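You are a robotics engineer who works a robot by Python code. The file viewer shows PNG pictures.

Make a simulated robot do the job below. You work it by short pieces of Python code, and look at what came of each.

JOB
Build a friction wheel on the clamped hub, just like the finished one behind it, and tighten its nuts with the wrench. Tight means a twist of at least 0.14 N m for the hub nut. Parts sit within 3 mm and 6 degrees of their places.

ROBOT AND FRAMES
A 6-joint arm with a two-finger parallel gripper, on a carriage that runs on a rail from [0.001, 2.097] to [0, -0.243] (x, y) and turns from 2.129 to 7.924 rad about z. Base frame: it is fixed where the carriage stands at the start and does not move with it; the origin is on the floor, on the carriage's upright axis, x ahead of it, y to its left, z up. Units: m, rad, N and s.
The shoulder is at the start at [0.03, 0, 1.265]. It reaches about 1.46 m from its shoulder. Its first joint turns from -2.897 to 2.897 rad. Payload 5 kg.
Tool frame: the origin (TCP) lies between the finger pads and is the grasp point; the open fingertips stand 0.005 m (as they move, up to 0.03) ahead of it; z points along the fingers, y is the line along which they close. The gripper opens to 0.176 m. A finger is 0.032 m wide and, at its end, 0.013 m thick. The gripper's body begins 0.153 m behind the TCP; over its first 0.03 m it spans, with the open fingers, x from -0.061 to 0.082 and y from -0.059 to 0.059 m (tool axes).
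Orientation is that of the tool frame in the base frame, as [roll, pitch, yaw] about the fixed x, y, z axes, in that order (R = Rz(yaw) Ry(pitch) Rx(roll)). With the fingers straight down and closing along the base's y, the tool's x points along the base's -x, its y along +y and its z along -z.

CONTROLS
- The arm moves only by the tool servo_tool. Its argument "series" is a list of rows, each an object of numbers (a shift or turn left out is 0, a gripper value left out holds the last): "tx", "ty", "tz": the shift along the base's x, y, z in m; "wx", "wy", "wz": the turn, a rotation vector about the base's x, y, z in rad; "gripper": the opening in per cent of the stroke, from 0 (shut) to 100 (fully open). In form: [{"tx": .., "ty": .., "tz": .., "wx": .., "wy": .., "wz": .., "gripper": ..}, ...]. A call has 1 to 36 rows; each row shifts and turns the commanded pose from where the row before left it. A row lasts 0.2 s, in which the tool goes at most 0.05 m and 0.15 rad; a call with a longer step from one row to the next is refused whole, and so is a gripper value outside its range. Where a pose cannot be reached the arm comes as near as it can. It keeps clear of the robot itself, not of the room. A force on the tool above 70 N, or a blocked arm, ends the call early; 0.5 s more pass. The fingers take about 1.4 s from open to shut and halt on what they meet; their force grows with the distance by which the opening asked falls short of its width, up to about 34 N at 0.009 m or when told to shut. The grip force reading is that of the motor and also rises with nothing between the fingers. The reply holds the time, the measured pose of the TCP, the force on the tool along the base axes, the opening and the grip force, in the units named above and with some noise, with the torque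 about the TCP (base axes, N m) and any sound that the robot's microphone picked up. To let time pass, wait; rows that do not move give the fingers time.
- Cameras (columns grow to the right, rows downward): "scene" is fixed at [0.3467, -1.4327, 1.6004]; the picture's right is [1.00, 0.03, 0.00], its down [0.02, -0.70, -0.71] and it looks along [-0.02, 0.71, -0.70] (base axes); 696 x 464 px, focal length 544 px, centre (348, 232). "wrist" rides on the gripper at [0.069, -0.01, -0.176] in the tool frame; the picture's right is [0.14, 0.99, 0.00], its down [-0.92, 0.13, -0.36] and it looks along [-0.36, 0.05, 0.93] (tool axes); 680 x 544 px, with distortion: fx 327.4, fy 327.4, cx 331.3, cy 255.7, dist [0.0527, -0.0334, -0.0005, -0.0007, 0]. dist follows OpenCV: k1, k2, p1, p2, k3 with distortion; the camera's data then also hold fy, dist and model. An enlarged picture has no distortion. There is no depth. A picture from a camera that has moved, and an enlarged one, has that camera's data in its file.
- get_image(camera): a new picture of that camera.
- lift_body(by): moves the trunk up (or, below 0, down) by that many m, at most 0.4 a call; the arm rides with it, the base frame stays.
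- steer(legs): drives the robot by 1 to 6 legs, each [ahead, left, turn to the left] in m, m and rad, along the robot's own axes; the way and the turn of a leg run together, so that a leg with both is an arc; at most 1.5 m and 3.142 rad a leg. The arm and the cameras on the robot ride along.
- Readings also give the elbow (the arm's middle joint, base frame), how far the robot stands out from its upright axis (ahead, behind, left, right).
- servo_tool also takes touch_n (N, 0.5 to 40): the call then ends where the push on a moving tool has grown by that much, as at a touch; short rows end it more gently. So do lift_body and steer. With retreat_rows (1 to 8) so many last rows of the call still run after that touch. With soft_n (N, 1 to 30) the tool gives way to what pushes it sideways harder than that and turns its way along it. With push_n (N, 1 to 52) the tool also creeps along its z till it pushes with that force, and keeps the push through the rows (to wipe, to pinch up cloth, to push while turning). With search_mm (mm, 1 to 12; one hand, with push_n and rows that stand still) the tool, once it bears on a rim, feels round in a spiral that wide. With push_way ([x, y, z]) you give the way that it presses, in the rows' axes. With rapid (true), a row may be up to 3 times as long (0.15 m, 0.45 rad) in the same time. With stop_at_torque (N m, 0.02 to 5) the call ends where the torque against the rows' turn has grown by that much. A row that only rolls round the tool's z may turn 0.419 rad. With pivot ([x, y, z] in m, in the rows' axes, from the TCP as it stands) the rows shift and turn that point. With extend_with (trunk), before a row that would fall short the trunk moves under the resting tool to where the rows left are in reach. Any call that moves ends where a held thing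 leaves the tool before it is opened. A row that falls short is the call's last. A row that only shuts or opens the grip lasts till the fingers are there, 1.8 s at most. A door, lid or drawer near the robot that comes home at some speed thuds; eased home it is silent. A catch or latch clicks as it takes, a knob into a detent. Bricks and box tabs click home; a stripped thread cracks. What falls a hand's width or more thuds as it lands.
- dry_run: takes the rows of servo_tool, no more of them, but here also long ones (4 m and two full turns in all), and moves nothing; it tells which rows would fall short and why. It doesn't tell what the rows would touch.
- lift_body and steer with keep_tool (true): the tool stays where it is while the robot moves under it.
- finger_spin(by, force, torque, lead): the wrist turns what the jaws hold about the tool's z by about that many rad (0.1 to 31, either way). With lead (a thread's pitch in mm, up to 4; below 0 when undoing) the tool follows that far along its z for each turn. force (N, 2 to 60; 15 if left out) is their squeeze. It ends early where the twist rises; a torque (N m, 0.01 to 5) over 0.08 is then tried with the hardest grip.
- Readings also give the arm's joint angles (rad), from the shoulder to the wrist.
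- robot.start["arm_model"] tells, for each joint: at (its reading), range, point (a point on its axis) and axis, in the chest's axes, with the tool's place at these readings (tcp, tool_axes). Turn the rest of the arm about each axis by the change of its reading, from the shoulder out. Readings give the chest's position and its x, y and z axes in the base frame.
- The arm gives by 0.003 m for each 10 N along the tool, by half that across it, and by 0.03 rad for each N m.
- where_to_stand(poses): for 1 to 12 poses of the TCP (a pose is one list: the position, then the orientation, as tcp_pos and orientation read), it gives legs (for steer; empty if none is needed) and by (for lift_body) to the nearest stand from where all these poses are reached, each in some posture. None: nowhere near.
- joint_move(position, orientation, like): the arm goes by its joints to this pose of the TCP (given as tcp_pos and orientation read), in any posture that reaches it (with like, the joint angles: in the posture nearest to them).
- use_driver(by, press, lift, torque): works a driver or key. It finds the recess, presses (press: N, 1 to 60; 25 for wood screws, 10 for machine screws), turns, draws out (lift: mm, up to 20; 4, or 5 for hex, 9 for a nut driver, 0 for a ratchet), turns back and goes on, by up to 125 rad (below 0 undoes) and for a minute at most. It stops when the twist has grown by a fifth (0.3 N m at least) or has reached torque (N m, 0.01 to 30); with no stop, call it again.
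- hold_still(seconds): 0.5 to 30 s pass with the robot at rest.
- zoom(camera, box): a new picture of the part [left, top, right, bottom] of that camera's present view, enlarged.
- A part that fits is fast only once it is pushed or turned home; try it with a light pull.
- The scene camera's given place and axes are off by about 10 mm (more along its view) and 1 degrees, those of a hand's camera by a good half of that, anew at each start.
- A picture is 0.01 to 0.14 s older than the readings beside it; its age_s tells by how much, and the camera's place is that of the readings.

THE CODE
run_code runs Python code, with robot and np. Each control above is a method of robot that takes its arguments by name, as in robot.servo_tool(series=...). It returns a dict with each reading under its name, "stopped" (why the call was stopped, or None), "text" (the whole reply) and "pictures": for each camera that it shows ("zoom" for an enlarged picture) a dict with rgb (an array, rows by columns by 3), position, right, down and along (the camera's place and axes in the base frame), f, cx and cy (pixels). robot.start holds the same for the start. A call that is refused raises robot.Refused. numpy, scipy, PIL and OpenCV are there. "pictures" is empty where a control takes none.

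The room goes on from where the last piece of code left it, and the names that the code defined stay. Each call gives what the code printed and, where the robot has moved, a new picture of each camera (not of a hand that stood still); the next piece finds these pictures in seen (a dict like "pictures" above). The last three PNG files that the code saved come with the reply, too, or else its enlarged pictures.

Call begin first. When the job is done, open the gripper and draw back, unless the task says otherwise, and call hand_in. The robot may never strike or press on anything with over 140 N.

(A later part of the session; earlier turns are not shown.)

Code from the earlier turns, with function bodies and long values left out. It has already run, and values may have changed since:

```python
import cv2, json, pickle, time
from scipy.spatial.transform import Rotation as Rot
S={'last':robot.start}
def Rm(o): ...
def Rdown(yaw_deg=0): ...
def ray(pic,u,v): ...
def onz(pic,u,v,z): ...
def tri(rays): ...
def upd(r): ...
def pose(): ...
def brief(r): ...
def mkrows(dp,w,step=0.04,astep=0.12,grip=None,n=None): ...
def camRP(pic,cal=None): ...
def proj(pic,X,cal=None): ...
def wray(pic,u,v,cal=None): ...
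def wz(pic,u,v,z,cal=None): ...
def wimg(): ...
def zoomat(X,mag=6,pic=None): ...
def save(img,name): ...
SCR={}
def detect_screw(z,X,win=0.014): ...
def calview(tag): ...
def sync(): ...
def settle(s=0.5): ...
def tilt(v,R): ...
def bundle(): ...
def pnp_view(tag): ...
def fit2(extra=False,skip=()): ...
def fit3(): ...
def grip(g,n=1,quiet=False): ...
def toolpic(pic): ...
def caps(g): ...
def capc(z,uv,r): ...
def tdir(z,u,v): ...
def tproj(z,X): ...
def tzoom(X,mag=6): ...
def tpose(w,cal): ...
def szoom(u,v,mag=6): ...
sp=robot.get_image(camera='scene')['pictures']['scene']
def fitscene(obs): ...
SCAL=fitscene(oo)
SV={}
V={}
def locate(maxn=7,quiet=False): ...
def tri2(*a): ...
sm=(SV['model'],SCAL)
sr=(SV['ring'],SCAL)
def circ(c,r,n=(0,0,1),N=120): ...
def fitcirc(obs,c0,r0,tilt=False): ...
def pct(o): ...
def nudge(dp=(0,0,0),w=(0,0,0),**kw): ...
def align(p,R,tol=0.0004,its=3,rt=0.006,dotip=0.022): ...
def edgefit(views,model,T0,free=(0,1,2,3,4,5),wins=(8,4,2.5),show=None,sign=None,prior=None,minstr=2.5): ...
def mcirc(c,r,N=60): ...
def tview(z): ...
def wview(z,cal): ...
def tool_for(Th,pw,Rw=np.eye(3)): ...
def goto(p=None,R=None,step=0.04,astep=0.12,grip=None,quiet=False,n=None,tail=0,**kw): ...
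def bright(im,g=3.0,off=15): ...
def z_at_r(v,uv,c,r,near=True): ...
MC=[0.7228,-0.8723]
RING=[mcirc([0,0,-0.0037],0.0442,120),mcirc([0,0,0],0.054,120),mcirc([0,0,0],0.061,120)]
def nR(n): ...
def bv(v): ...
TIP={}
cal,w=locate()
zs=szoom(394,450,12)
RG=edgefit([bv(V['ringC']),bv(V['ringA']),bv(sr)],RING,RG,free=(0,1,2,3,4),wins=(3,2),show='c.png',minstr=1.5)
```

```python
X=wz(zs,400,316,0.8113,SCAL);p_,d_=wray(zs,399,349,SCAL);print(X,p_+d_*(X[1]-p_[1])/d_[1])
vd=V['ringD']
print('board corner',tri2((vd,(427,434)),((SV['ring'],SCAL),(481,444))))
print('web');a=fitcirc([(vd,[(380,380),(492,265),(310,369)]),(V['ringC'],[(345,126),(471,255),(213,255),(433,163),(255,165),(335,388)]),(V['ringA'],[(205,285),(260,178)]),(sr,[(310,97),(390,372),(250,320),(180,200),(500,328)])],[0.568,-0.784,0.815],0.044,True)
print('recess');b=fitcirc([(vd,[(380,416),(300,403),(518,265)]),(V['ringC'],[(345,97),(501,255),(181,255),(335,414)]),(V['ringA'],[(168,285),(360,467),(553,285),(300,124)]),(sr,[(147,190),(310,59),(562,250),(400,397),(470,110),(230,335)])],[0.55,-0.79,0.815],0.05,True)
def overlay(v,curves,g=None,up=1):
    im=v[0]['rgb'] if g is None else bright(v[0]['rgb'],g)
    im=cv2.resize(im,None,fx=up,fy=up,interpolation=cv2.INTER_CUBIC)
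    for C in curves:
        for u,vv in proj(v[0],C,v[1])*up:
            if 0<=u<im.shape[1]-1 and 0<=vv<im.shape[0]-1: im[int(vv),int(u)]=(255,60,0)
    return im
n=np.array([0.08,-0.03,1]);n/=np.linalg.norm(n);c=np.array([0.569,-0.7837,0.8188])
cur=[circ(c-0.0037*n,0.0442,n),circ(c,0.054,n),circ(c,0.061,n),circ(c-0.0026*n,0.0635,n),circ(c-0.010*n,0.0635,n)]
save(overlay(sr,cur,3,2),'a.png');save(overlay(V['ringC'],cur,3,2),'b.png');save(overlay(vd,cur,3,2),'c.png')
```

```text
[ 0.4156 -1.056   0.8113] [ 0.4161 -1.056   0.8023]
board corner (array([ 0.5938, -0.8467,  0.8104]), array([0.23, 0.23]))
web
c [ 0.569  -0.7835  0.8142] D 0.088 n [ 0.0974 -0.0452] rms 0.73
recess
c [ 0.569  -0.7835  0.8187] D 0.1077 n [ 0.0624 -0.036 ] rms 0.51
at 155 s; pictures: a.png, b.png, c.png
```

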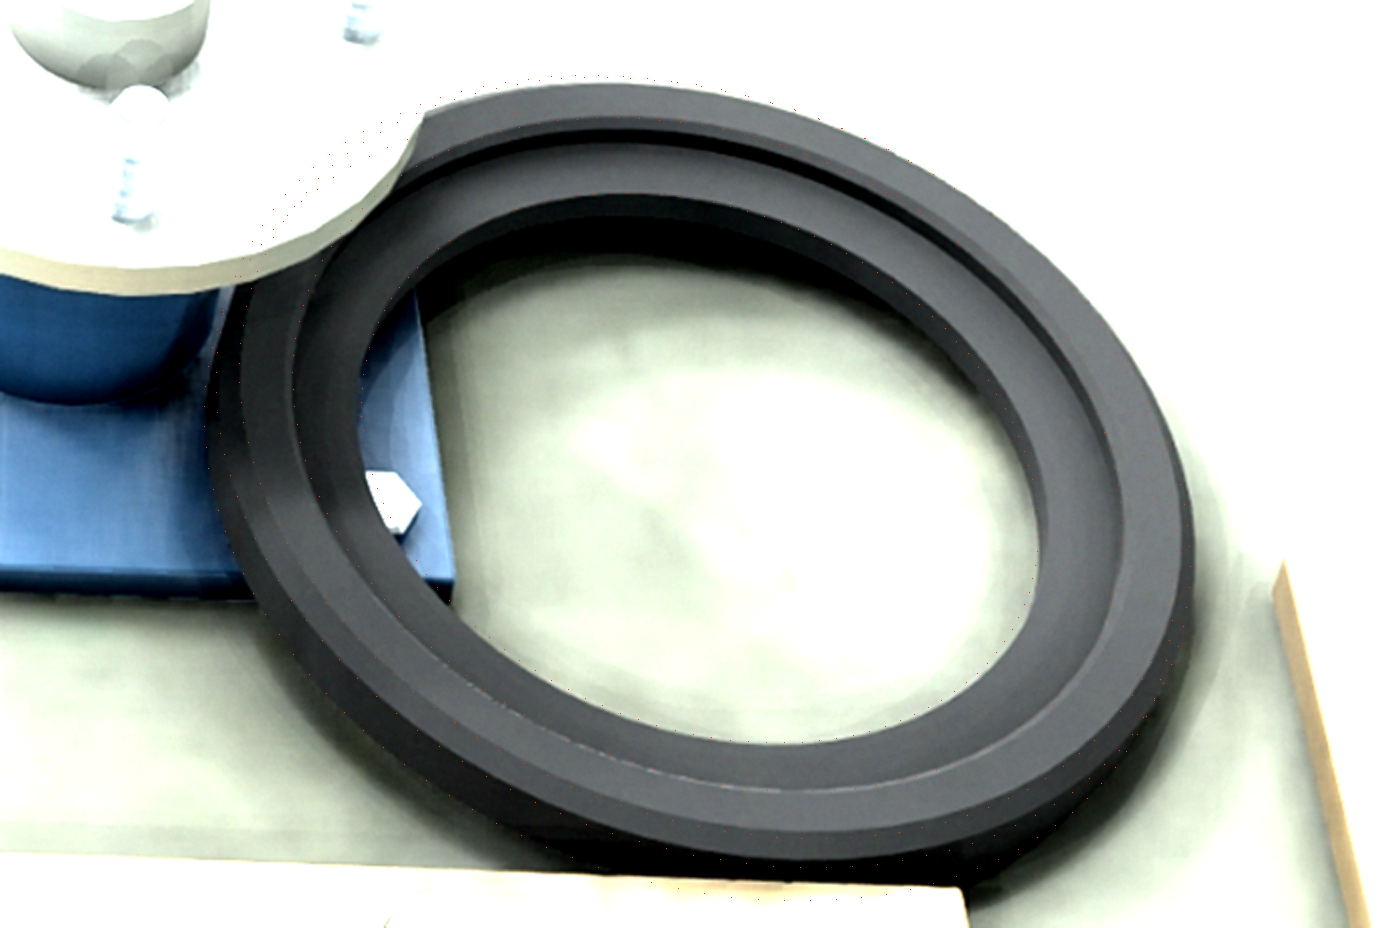

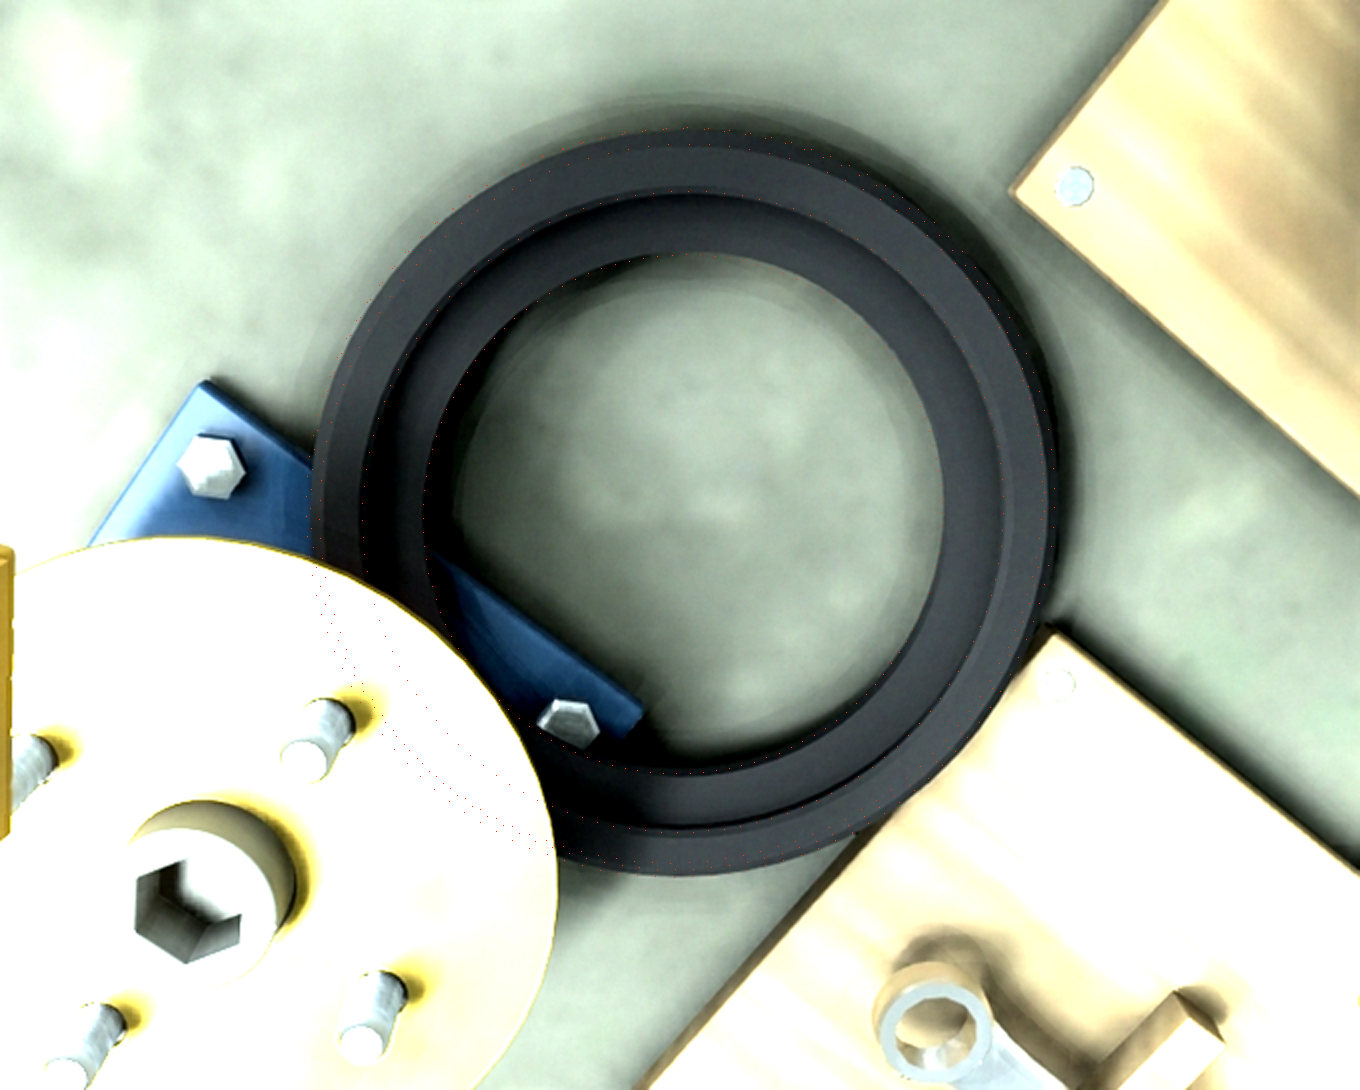

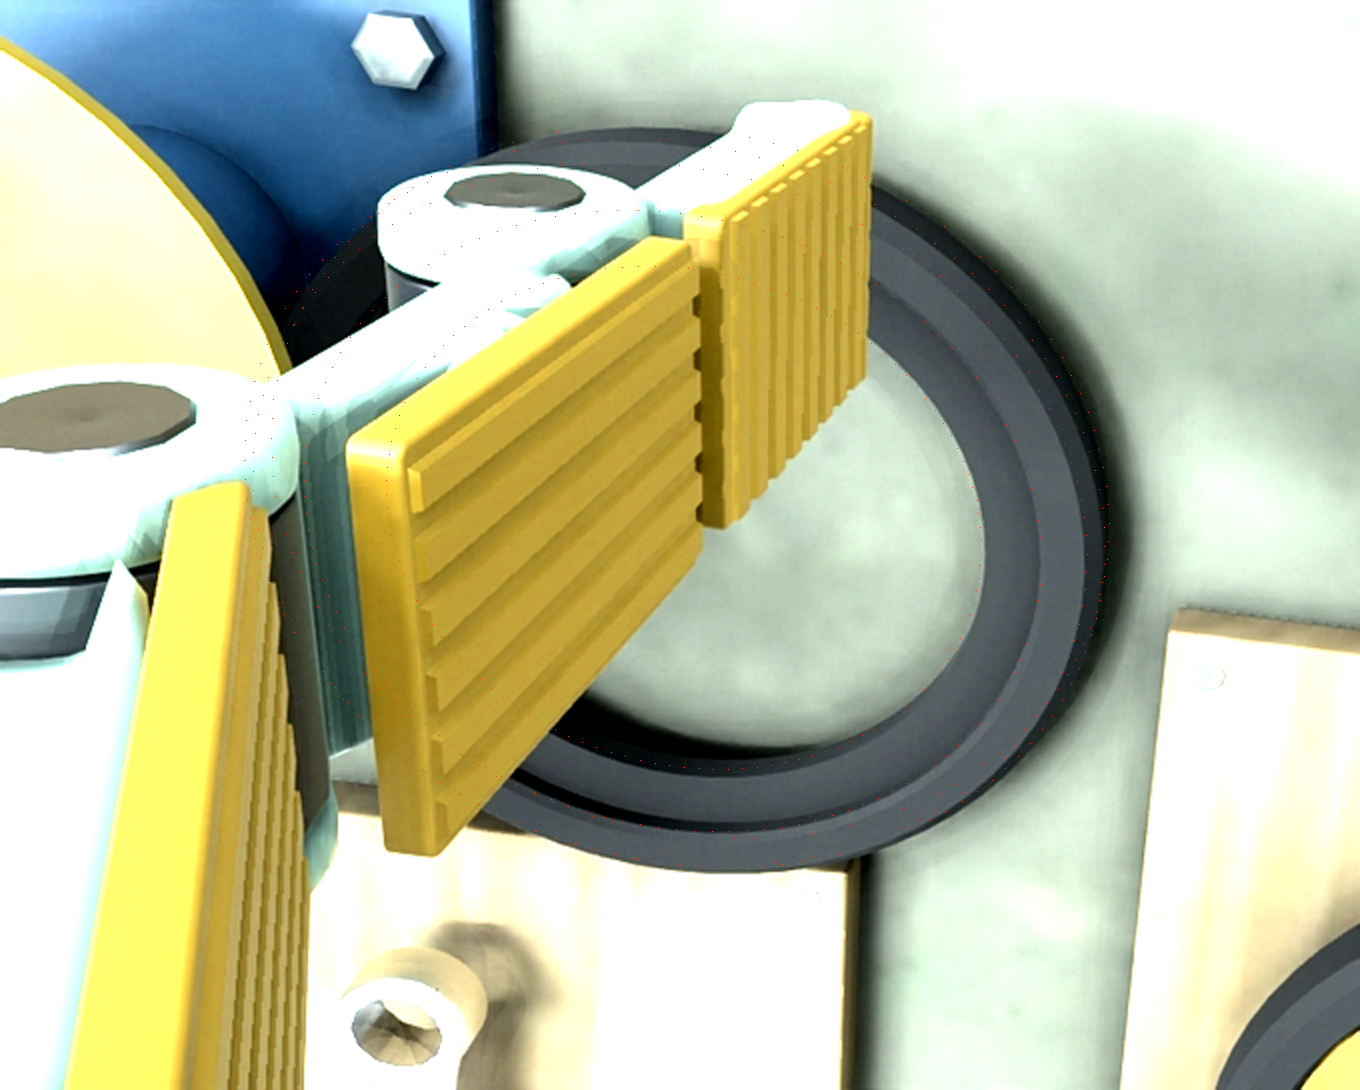

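```python
nr=np.array([0.065,-0.028,1]);nr/=np.linalg.norm(nr);RC=np.array([0.569,-0.7837,0.8188])
Rg=nR(nr)@Rdown(-53);pg=RC+0.010*nr
goto([0.66,-0.73,0.93],quiet=True)
goto(pg+0.10*nr,Rg,grip=pct(0.138),quiet=True)
goto(pg+0.065*nr,Rg,step=0.02,quiet=True)
cal,w=align(pg+0.065*nr,Rg,tol=0.0007,its=2)
r=nudge(-0.045*nr,step=0.005,touch_n=4);settle(0.6);cal,w=locate()
save(szoom(470,280,4)['rgb'],'a.png')
```

```text
locate ['a3', 'b2', 'b1', 'b4', 'a2'] max 0.027 true [ 0.5735 -0.7862  0.8955] true-read [ 0.3314 -0.3124  1.7328] true-cmd [-0.3314 -0.4176  1.92  ] rot-cmd [-1.3745  0.518   3.5477]
locate ['a3', 'b2', 'b1', 'b4', 'a2'] max 0.024 true [ 0.5735 -0.7853  0.8925] true-read [-0.7592  1.1026  0.1223] true-cmd [-0.667   0.0445  0.8294] rot-cmd [-1.4542  0.4895  3.4949]
locate ['a3', 'b2', 'b1', 'b4', 'a2'] max 0.01 true [ 0.5736 -0.7863  0.8935] true-read [-0.4141 -0.7138  1.7426] true-cmd [-0.9567 -0.5114  0.7589] rot-cmd [-0.9338  0.6342  3.5091]
left tip err mm [0.2929 0.5446 0.0699] rot mrad [ 0.9338 -0.6342 -3.5091]
t 165.2 pos [ 0.5714 -0.7857  0.8476] ori [-3.106 -0.062  2.22 ] F [-1.1  0.1 -0.3] T [-0.03 -0.04  0.01] open 0.1386 gf 0.1 stopped None
locate ['a3', 'b2', 'b1', 'b4', 'a2'] max 0.047 true [ 0.5702 -0.7854  0.8485] true-read [-1.3239  0.3761  0.7915] true-cmd [-1.4488 -0.8784  0.5955] rot-cmd [-1.0746  0.6973  3.4989]
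at 166 s; pictures: scene, wrist, a.png
```

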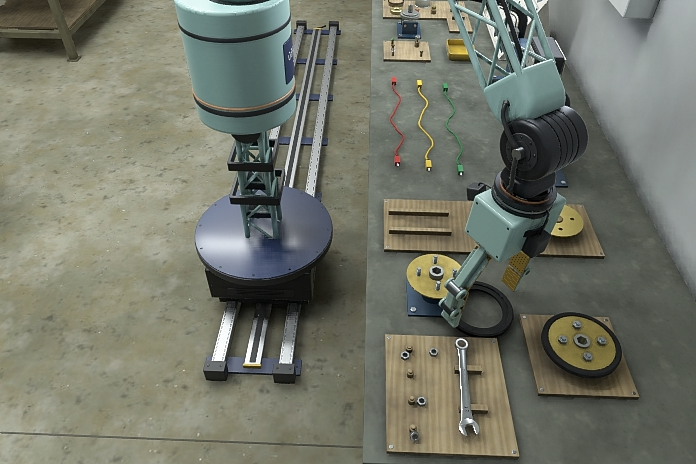

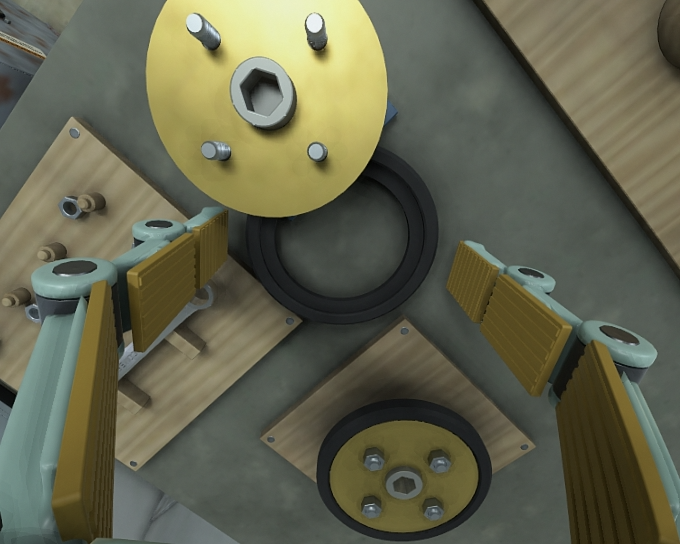

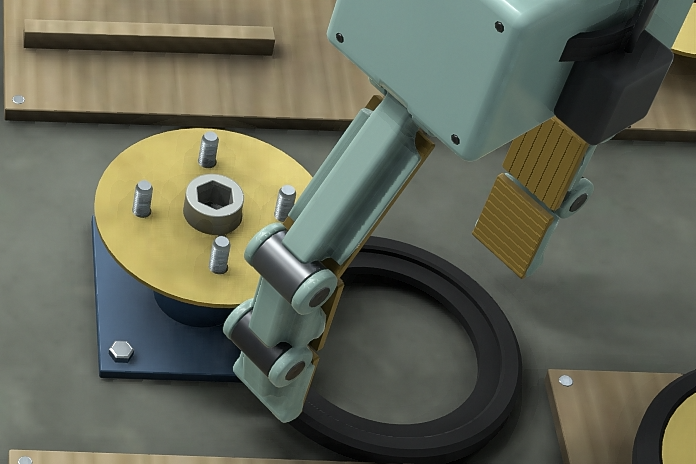

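```python
r=nudge(pg-S['tp'],step=0.002,touch_n=4);settle(0.6);cal,w=locate()
r=grip(pct(0.130),2);r=grip(pct(0.115),4);r=settle(0.5);brief(r)
cal,w=locate()
save(szoom(478,300,6)['rgb'],'a.png')
```

```text
t 168.3 pos [ 0.5701 -0.7848  0.8261] ori [-3.106 -0.062  2.22 ] F [-0.3  0.  -0.1] T [-0.06  0.    0.04] open 0.1386 gf 0.1 stopped None
locate ['a3', 'b2', 'b1', 'b4', 'a2'] max 0.037 true [ 0.5699 -0.7846  0.8284] true-read [-0.6551  0.4257  2.0586] true-cmd [-1.1523 -1.4734  0.1791] rot-cmd [-1.4466  0.6531  3.5208]
t 169.8 pos [ 0.5706 -0.785   0.8263] ori [-3.106 -0.062  2.22 ] F [ 0.2  1.  -0.8] T [ 0.04 -0.02  0.03] open 0.1296 gf 0.1 stopped None
t 171.4 pos [ 0.5717 -0.7846  0.8274] ori [-3.106 -0.062  2.22 ] F [ 0.5 -0.1  1.4] T [-0.02  0.   -0.02] open 0.1262 gf 33.7 stopped None
t 171.9 pos [ 0.5717 -0.7846  0.8274] ori [-3.106 -0.062  2.22 ] F [ 0.8 -0.1  0.9] T [-0.02  0.06  0.03] open 0.1262 gf 33.5 stopped None
locate ['a3', 'b2', 'b1', 'b4', 'a2'] max 0.045 true [ 0.57   -0.7846  0.8286] true-read [-1.709   0.0221  1.1754] true-cmd [-1.1062 -1.477   0.3958] rot-cmd [-2.176   0.8192  3.7268]
at 172 s; pictures: scene, wrist, a.png
```

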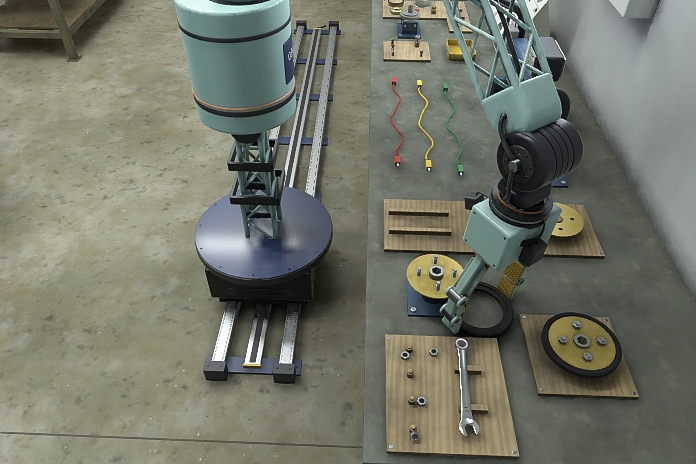

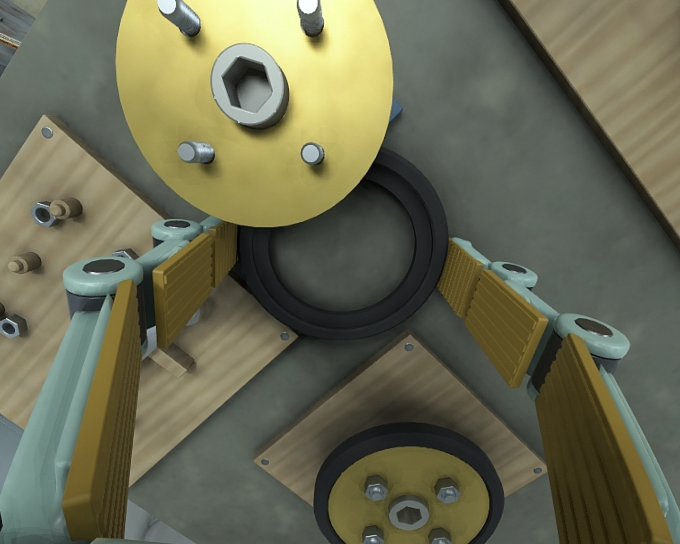

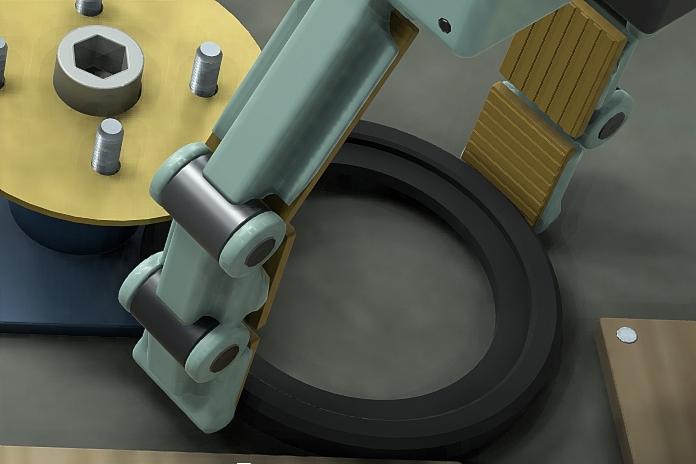

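```python
r=nudge([0.001,0.0005,0.017],step=0.003,touch_n=6)
if not r['stopped']:
    r=nudge([0.048,0.012,0],step=0.005,touch_n=5)
if not r['stopped']:
    r=nudge([0,0,0.08],step=0.01,touch_n=5)
if not r['stopped']:
    r=goto(None,Rdown(-53));r=settle(0.7);brief(r)
cal,w=locate()
z=tzoom([0,0,0.01],2.5)
zs=szoom(*proj(sp,S['tp']+[0,0,-0.012],SCAL)[0],6)
RH0=(Rdown(0),np.array([0,0,0.010]))
def tv(z,g=3): return (bright(z['rgb'],g),lambda X,z=z:tproj(z,X))
save(bright(z['rgb'],2.5),'a.png');save(bright(zs['rgb'],2.5),'b.png')
```

```text
t 173.5 pos [ 0.5716 -0.7848  0.8453] ori [-3.107 -0.061  2.219] F [-0.1  0.2  0. ] T [-0.04 -0.01  0.  ] open 0.1271 gf 0.0 stopped None
t 174.7 pos [ 0.5728 -0.7836  0.844 ] ori [-3.107 -0.061  2.219] F [ 0.1  1.3 -0.7] T [-0.03  0.03  0.02] open 0.1146 gf 0.1 stopped stopped in row 2: the held thing left the tool; the commanded pose is now the measured one
locate ['a3', 'b2', 'b1', 'b4', 'a2'] max 0.046 true [ 0.5728 -0.7837  0.8453] true-read [ 0.0324 -0.1375  1.3332] true-cmd [ 0.0324 -0.1375  1.3332] rot-cmd [-1.1275  0.6927 -0.1435]
at 175 s; pictures: scene, wrist, a.png, b.png
```

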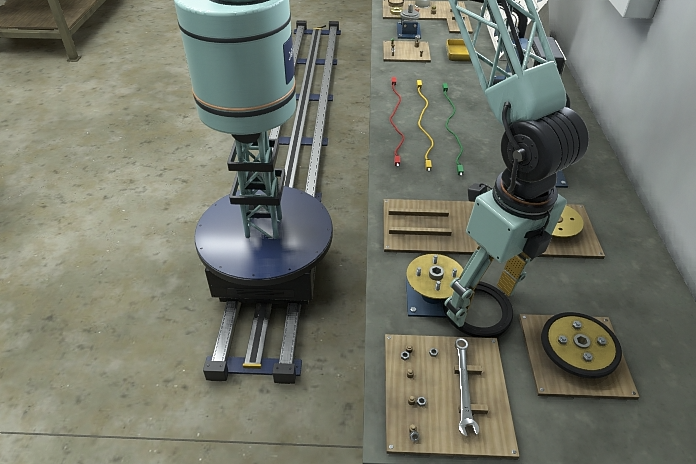

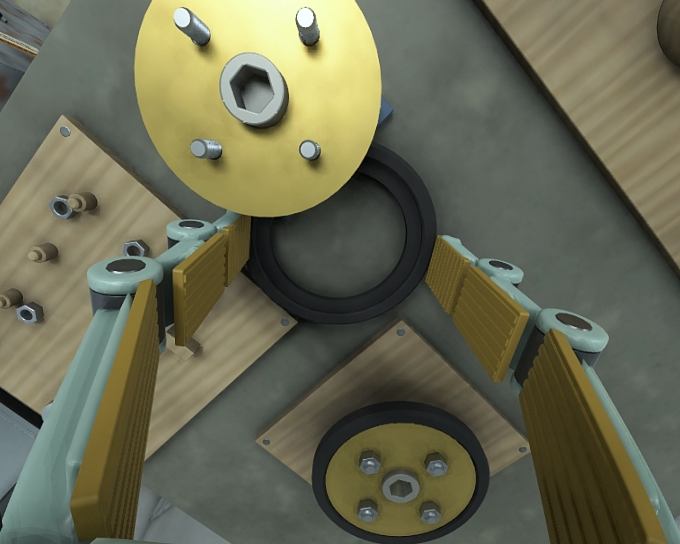

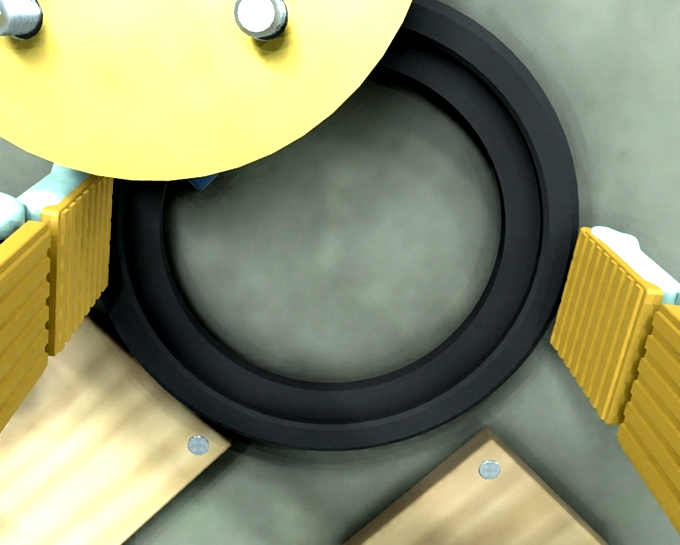

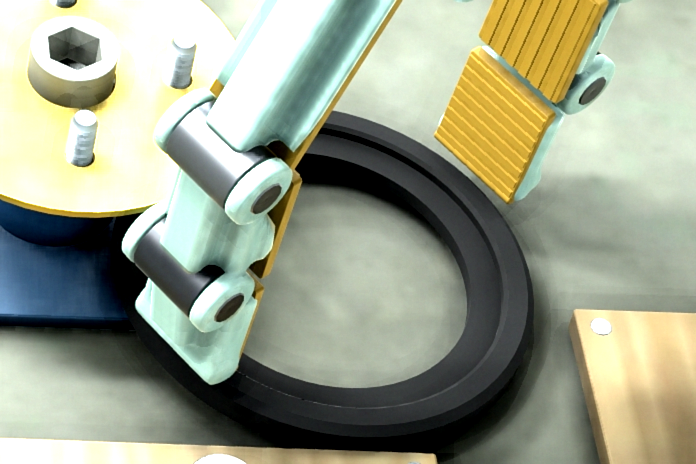

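```python
print(r['text'])
r=grip(pct(0.138),3)
V['ringE']=(z,cal)
cur=[circ(RC-0.0037*nr,0.0442,nr),circ(RC,0.054,nr),circ(RC,0.060,nr),circ(RC-0.0026*nr,0.0635,nr)]
save(overlay(V['ringE'],cur,3,2),'a.png');save(overlay((zs,SCAL),cur,3,2),'b.png')
```

```text
t: 174.7
tcp_pos: [0.5728, -0.7836, 0.844]
orientation: [-3.107, -0.061, 2.219]
ft_force: [0.1, 1.3, -0.7]
ft_torque: [-0.03, 0.03, 0.02]
opening: 0.1146
gripper_force: 0.1
joint angles: [0.951, 1.161, 0.0, 1.21, -0.051, 0.833, 0.003]
elbow: [0.3818, -0.5019, 1.4841]
joints allow a turn about the tool's z of: [2.967, -2.967]
trunk travel left (down, up): [-0.232, 0.118]
robot x, y, heading: [-0.0014, -0.0014, 0.002]
stands out: [0.666, 0.247, 2.327, 0.865]
chest position: [0.0001, -0.0002, 1.2655]
chest axes: [[1.0, 0.0001, -0.0001], [-0.0001, 1.0, 0.0], [0.0001, 0.0, 1.0]]
stopped in row 2: the held thing left the tool; the commanded pose is now the measured one
t 175.8 pos [ 0.5727 -0.7836  0.844 ] ori [-3.105 -0.062  2.218] F [ 0.7 -0.8  0.3] T [0.02 0.01 0.01] open 0.1382 gf 0.1 stopped None
at 176 s; pictures: scene, wrist, a.png, b.png
```

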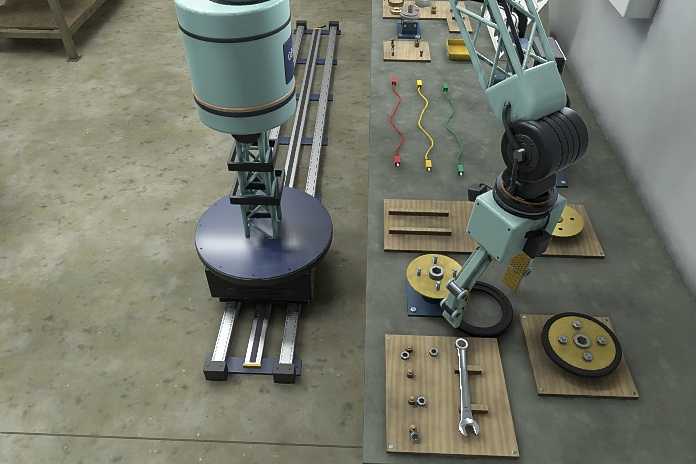

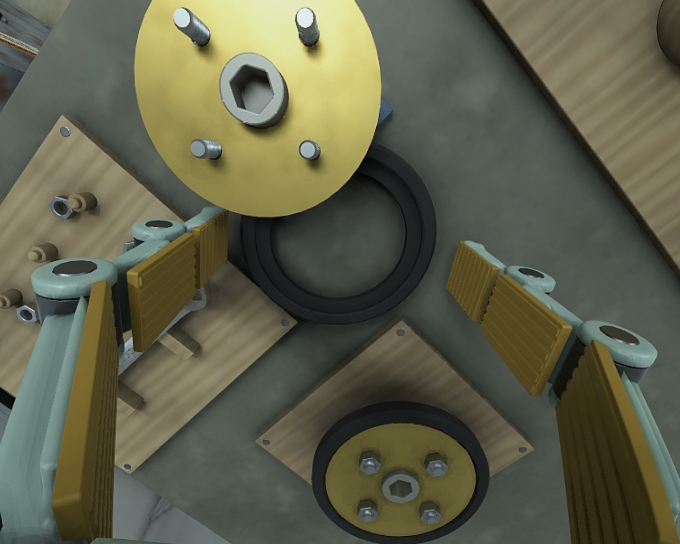

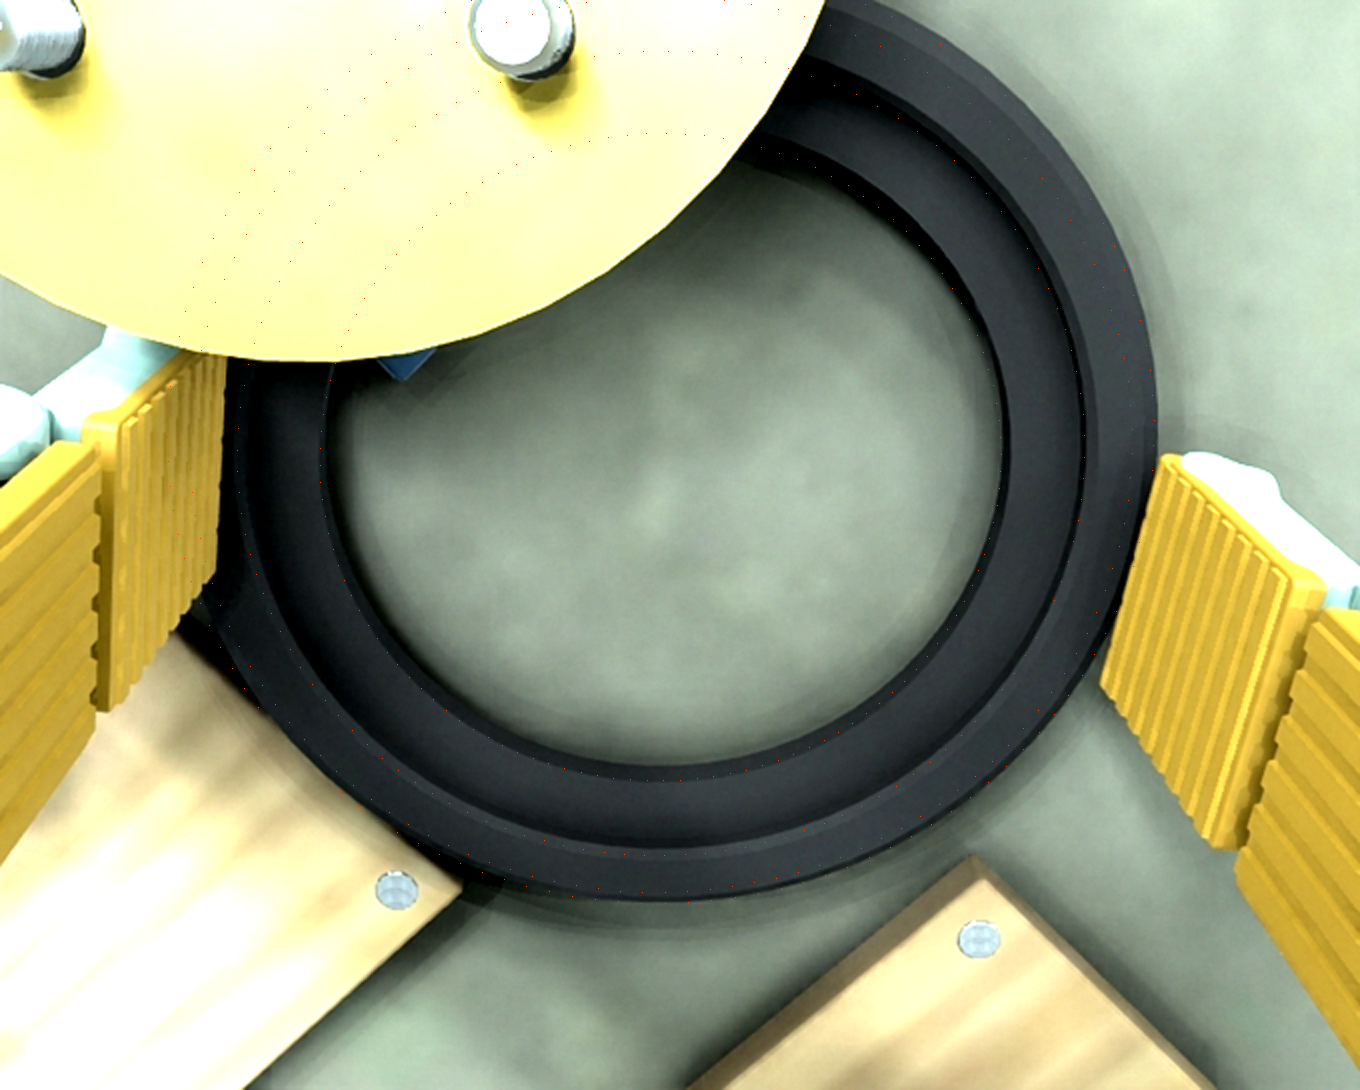

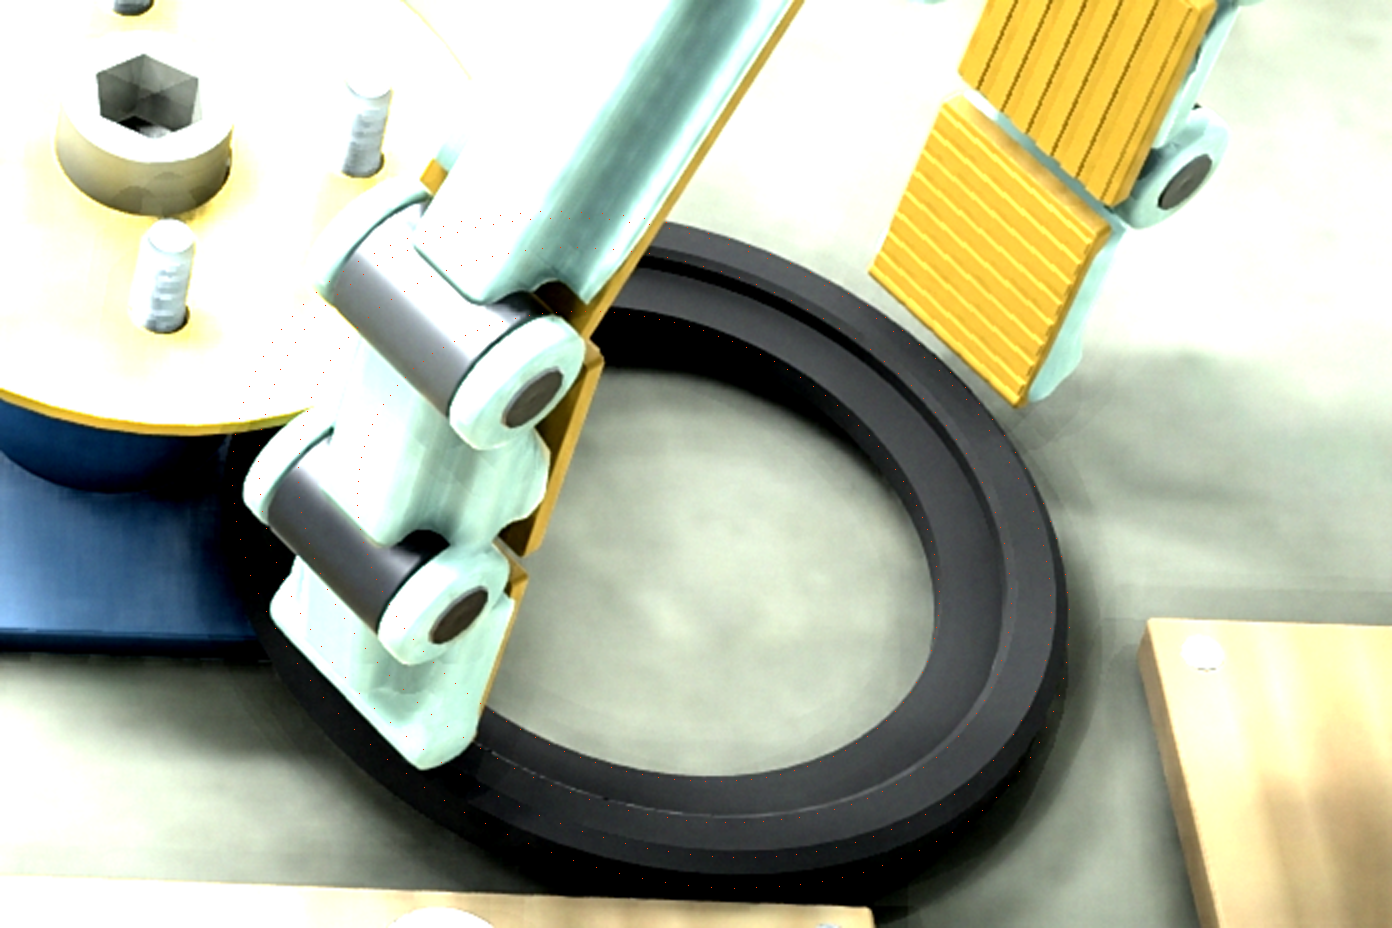

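```python
for a,b in [((1163,456),(870,272)),((1101,683),(1018,405))]:
    X,e=tri2((V['ringE'],np.array(a)/2),((zs,SCAL),np.array(b)/2));print(X,e,S['tR'].T@(X-S['tp']))
```

```text
[ 0.6084 -0.7355  0.8233] [0.07 0.07] [0.0156 0.0583 0.021 ]
[ 0.6272 -0.7604  0.8218] [0.24 0.24] [-0.0156  0.0582  0.0206]
at 176 s; pictures: none, as the robot has not moved
```

```python
goto(None,Rg,quiet=True);settle(0.5);cal,w=locate()
pg2=RC+0.0095*nr
r=nudge(pg2-S['tp'],step=0.002,touch_n=4);settle(0.6);cal,w=locate()
r=grip(pct(0.130),2);r=grip(0,4);r=settle(1.0);brief(r)
for i in range(4):
    r=nudge([0.0003,0.0003,0.002],n=1,tail=2)
    if r['stopped'] or r['gripper_force']<20: break
r=settle(1.0);brief(r)
cal,w=locate()
save(bright(szoom(478,300,6)['rgb'],2),'a.png')
```

```text
locate ['a3', 'b2', 'b1', 'b4', 'a2'] max 0.048 true [ 0.5729 -0.7836  0.8454] true-read [ 0.1767 -0.026   1.3559] true-cmd [ 0.0767 -0.026   1.3559] rot-cmd [-0.9572  0.4284  3.2502]
t 178.9 pos [ 0.57   -0.7845  0.8263] ori [-3.109 -0.06   2.22 ] F [ 0.1 -0.1 -0.3] T [0.01 0.03 0.03] open 0.1382 gf 0.0 stopped None
locate ['a3', 'b2', 'b1', 'b4', 'a2'] max 0.043 true [ 0.5696 -0.7839  0.8282] true-read [-0.281   0.4676  1.5562] true-cmd [0.0797 0.0069 1.2358] rot-cmd [-1.3185  0.3118  3.398 ]
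t 180.4 pos [ 0.5699 -0.7844  0.8267] ori [-3.107 -0.062  2.219] F [ 0.1  0.1 -0.1] T [ 0.01  0.   -0.01] open 0.1296 gf 0.1 stopped None
t 182.0 pos [ 0.5699 -0.7844  0.8268] ori [-3.105 -0.06   2.218] F [-0.2  0.2  0.2] T [-0.03  0.    0.02] open 0.1267 gf 33.2 stopped None
t 183.0 pos [ 0.5699 -0.7844  0.8268] ori [-3.105 -0.06   2.218] F [-0.3 -0.1  0.1] T [-0.01  0.    0.  ] open 0.1267 gf 33.5 stopped None
t 183.7 pos [ 0.5711 -0.7844  0.8287] ori [-3.105 -0.06   2.218] F [-0.4 -0.7 -0.4] T [0.   0.04 0.01] open 0.1267 gf 33.8 stopped None
t 184.4 pos [ 0.5708 -0.7836  0.8312] ori [-3.105 -0.06   2.218] F [-0.3 -0.5 -1.4] T [ 0.02 -0.02  0.01] open 0.1267 gf 33.2 stopped None
t 185.5 pos [ 0.5697 -0.7823  0.8336] ori [-3.105 -0.06   2.218] F [-0.6 -0.3 -1.2] T [ 0.01 -0.02 -0.02] open 0.1267 gf 33.7 stopped None
t 186.1 pos [ 0.571  -0.7832  0.8341] ori [-3.105 -0.06   2.218] F [ 1.7 -0.6 -1.4] T [0.01 0.   0.01] open 0.1267 gf 33.7 stopped None
t 187.1 pos [ 0.571  -0.7832  0.8341] ori [-3.105 -0.06   2.218] F [-0.1 -0.2 -1.3] T [-0.02  0.02  0.  ] open 0.1267 gf 33.5 stopped None
locate ['a3', 'b2', 'b1', 'b4', 'a2'] max 0.047 true [ 0.5706 -0.7829  0.8359] true-read [-0.3669  0.3397  1.8271] true-cmd [-0.1062 -0.121   1.0067] rot-cmd [-1.4296  0.689   3.2714]
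at 187 s; pictures: scene, wrist, a.png
```

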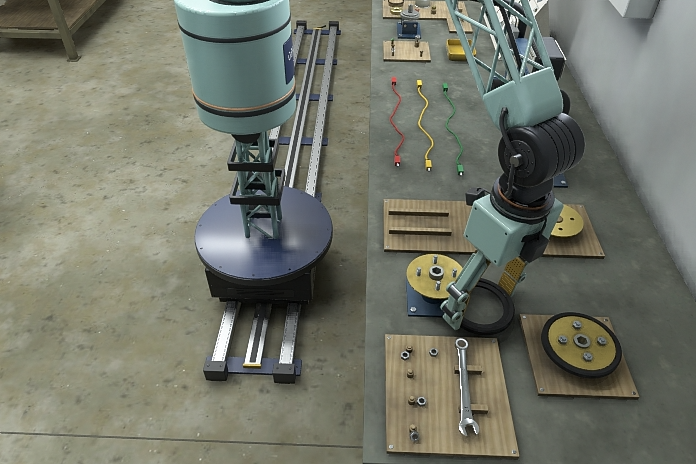

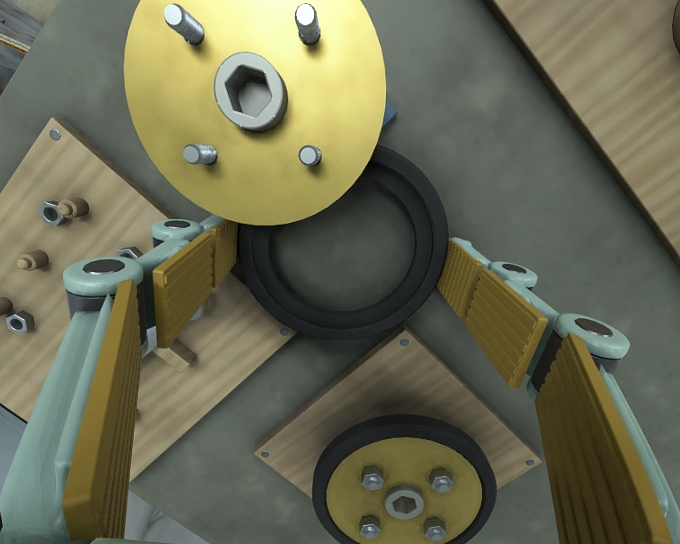

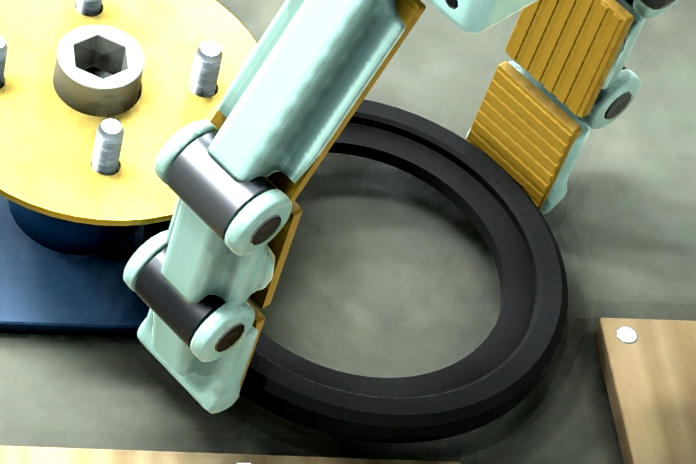

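```python
def ok(r): return (not r['stopped']) and r['gripper_force']>20
r=nudge([0.001,0.001,0.008],step=0.002,tail=2)
if ok(r): r=settle(1.5);brief(r)
if ok(r): r=nudge([0.048,0.011,0],step=0.004,tail=2,touch_n=6)
if ok(r): r=settle(1.5);brief(r)
cal,w=locate()
z=tzoom([0,0,0.01],2.5)
zs=szoom(*proj(sp,S['tp']+[0,0,-0.012],SCAL)[0],6)
save(bright(z['rgb'],2.5),'a.png');save(bright(zs['rgb'],2.5),'b.png')
```

```text
t 188.6 pos [ 0.5733 -0.7827  0.8418] ori [-3.105 -0.06   2.218] F [ 0.1 -0.4 -2.1] T [-0.03  0.03 -0.01] open 0.1267 gf 32.8 stopped None
t 190.1 pos [ 0.5733 -0.7827  0.8417] ori [-3.105 -0.06   2.218] F [ 0.   0.1 -0.6] T [ 0.01 -0.05  0.03] open 0.1267 gf 33.5 stopped None
t 193.3 pos [ 0.6197 -0.7729  0.8429] ori [-3.107 -0.061  2.217] F [-0.2  0.1  0.3] T [-0.01 -0.04 -0.03] open 0.1267 gf 33.3 stopped None
t 194.8 pos [ 0.6198 -0.7729  0.8428] ori [-3.105 -0.062  2.217] F [-0.1 -0.2 -1.1] T [ 0.01 -0.01  0.03] open 0.1267 gf 33.3 stopped None
locate ['a3', 'b1', 'b4'] max 0.011 true [ 0.6196 -0.7719  0.8443] true-read [-0.2048  1.0356  1.5237] true-cmd [-0.144  -1.1251  1.4033] rot-cmd [-1.5249  0.6769  2.9841]
at 195 s; pictures: scene, wrist, a.png, b.png
```

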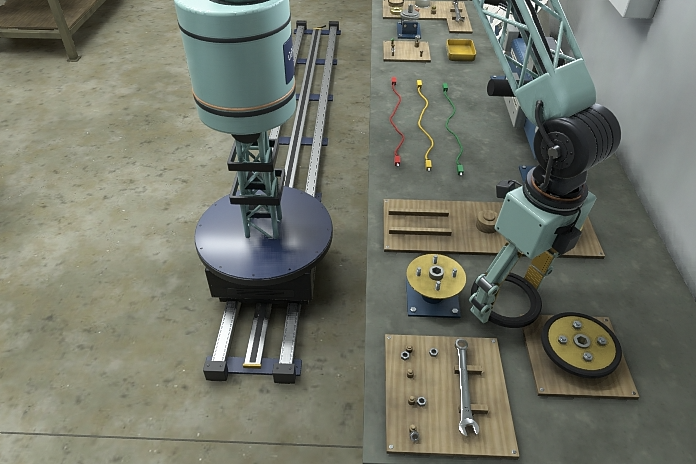

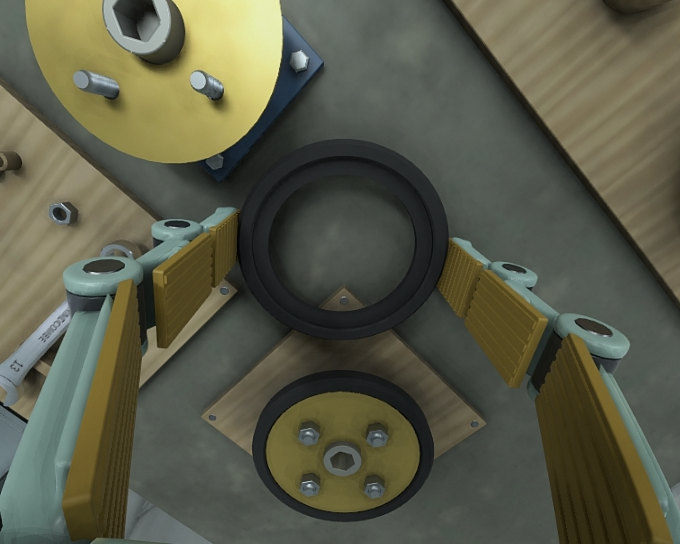

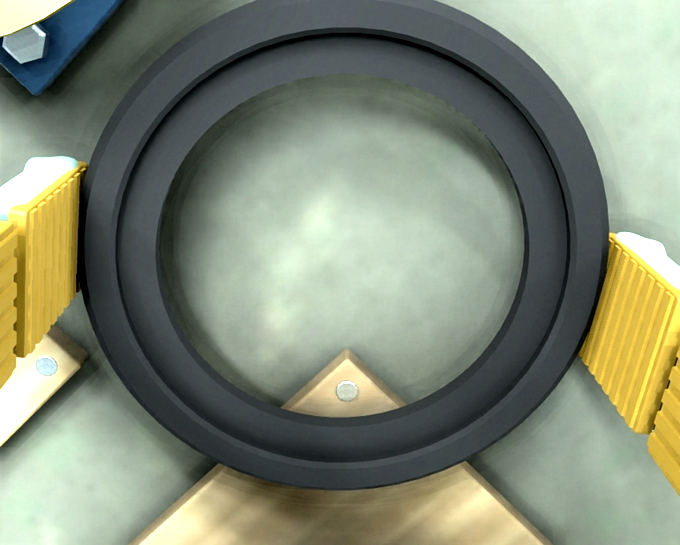

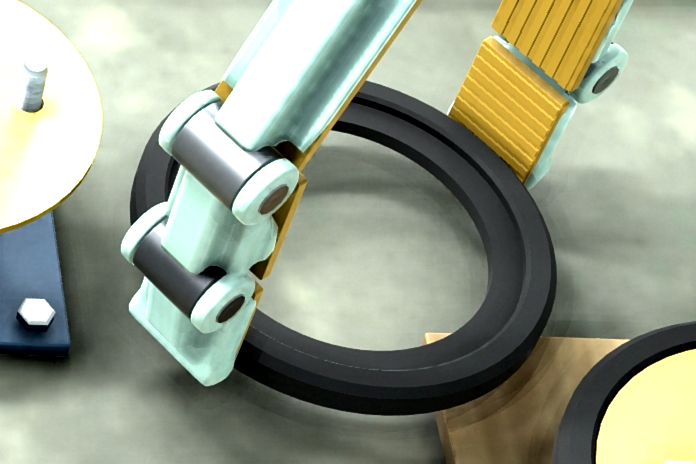

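```python
def sil(pf,T,prof,outer,N=120):
    t=np.linspace(0,2*np.pi,N,endpoint=False);n=np.c_[np.cos(t),np.sin(t),0*t];R,p=T
    C=[r*n+[0,0,z] for r,z in prof];A=[pf(c@R.T+p) for c in C]
    tg=np.roll(A[0],-1,0)-np.roll(A[0],1,0);nn=np.c_[tg[:,1],-tg[:,0]];nn*=np.sign(((A[0]-A[0].mean(0))*nn).sum(1))[:,None]
    sc=np.array([(a*nn).sum(1) for a in A]);j=sc.argmax(0) if outer else sc.argmin(0)
    return np.array([C[j[i]][i] for i in range(N)]),n
OUT=[(0.060,0),(0.0635,-0.003),(0.0635,-0.010),(0.060,-0.013)];INN=[(0.044,-0.004),(0.044,-0.009)]
def ringfit(views,T,show=None,wins=(8,4,3),inner=True):
    for win in wins:
        model=[];vs=[]
        for k,(im,pf) in enumerate(views):
            m=[sil(pf,T,OUT,True)]+([sil(pf,T,INN,False)] if inner else []);model+=m
        L=(240 if inner else 120)
        for k,(im,pf) in enumerate(views):
            mk=np.zeros(L*len(views),bool);mk[L*k:L*(k+1)]=True
            vs.append((im,pf,lambda X,a,mk=mk:mk))
        T=edgefit(vs,model,T,free=(0,1,2,3,4),wins=(win,),show=show if win==wins[-1] else None,minstr=6)
    print('normal',T[0][:,2]);return T
def clipim(im,hi=110): return np.clip(im.astype(np.float32)*255/hi,0,255).astype(np.uint8)
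def handviews(z,zs):
    tp,tR=S['tp'].copy(),S['tR'].copy()
    return [(clipim(z['rgb']),lambda X:tproj(z,X)),(clipim(zs['rgb']),lambda X:proj(zs,X@tR.T+tp,SCAL))]
RH=ringfit(handviews(z,zs),RH0,'a.png')
ringfit(handviews(z,zs)[:1],RH0);
```

```text
edgefit p [0.0007 0.0003 0.009 ] rotvec deg [-0.629  -0.8007  0.    ] med px 1.34 n 423
edgefit p [0.0007 0.0005 0.009 ] rotvec deg [0.2511 0.2142 0.    ] med px 1.15 n 390
edgefit p [0.0007 0.0005 0.009 ] rotvec deg [0.1125 0.0596 0.    ] med px 0.87 n 369
normal [ 0.0092 -0.0046 -0.9999]
edgefit p [0.0007 0.0004 0.0088] rotvec deg [-0.3361 -0.5154  0.    ] med px 1.52 n 211
edgefit p [0.0007 0.0006 0.009 ] rotvec deg [ 0.3006  0.0043 -0.    ] med px 0.53 n 188
edgefit p [0.0007 0.0006 0.0091] rotvec deg [ 0.0154 -0.0681  0.    ] med px 0.35 n 177
normal [ 0.0101 -0.0004 -0.9999]
at 195 s; pictures: a.png
```

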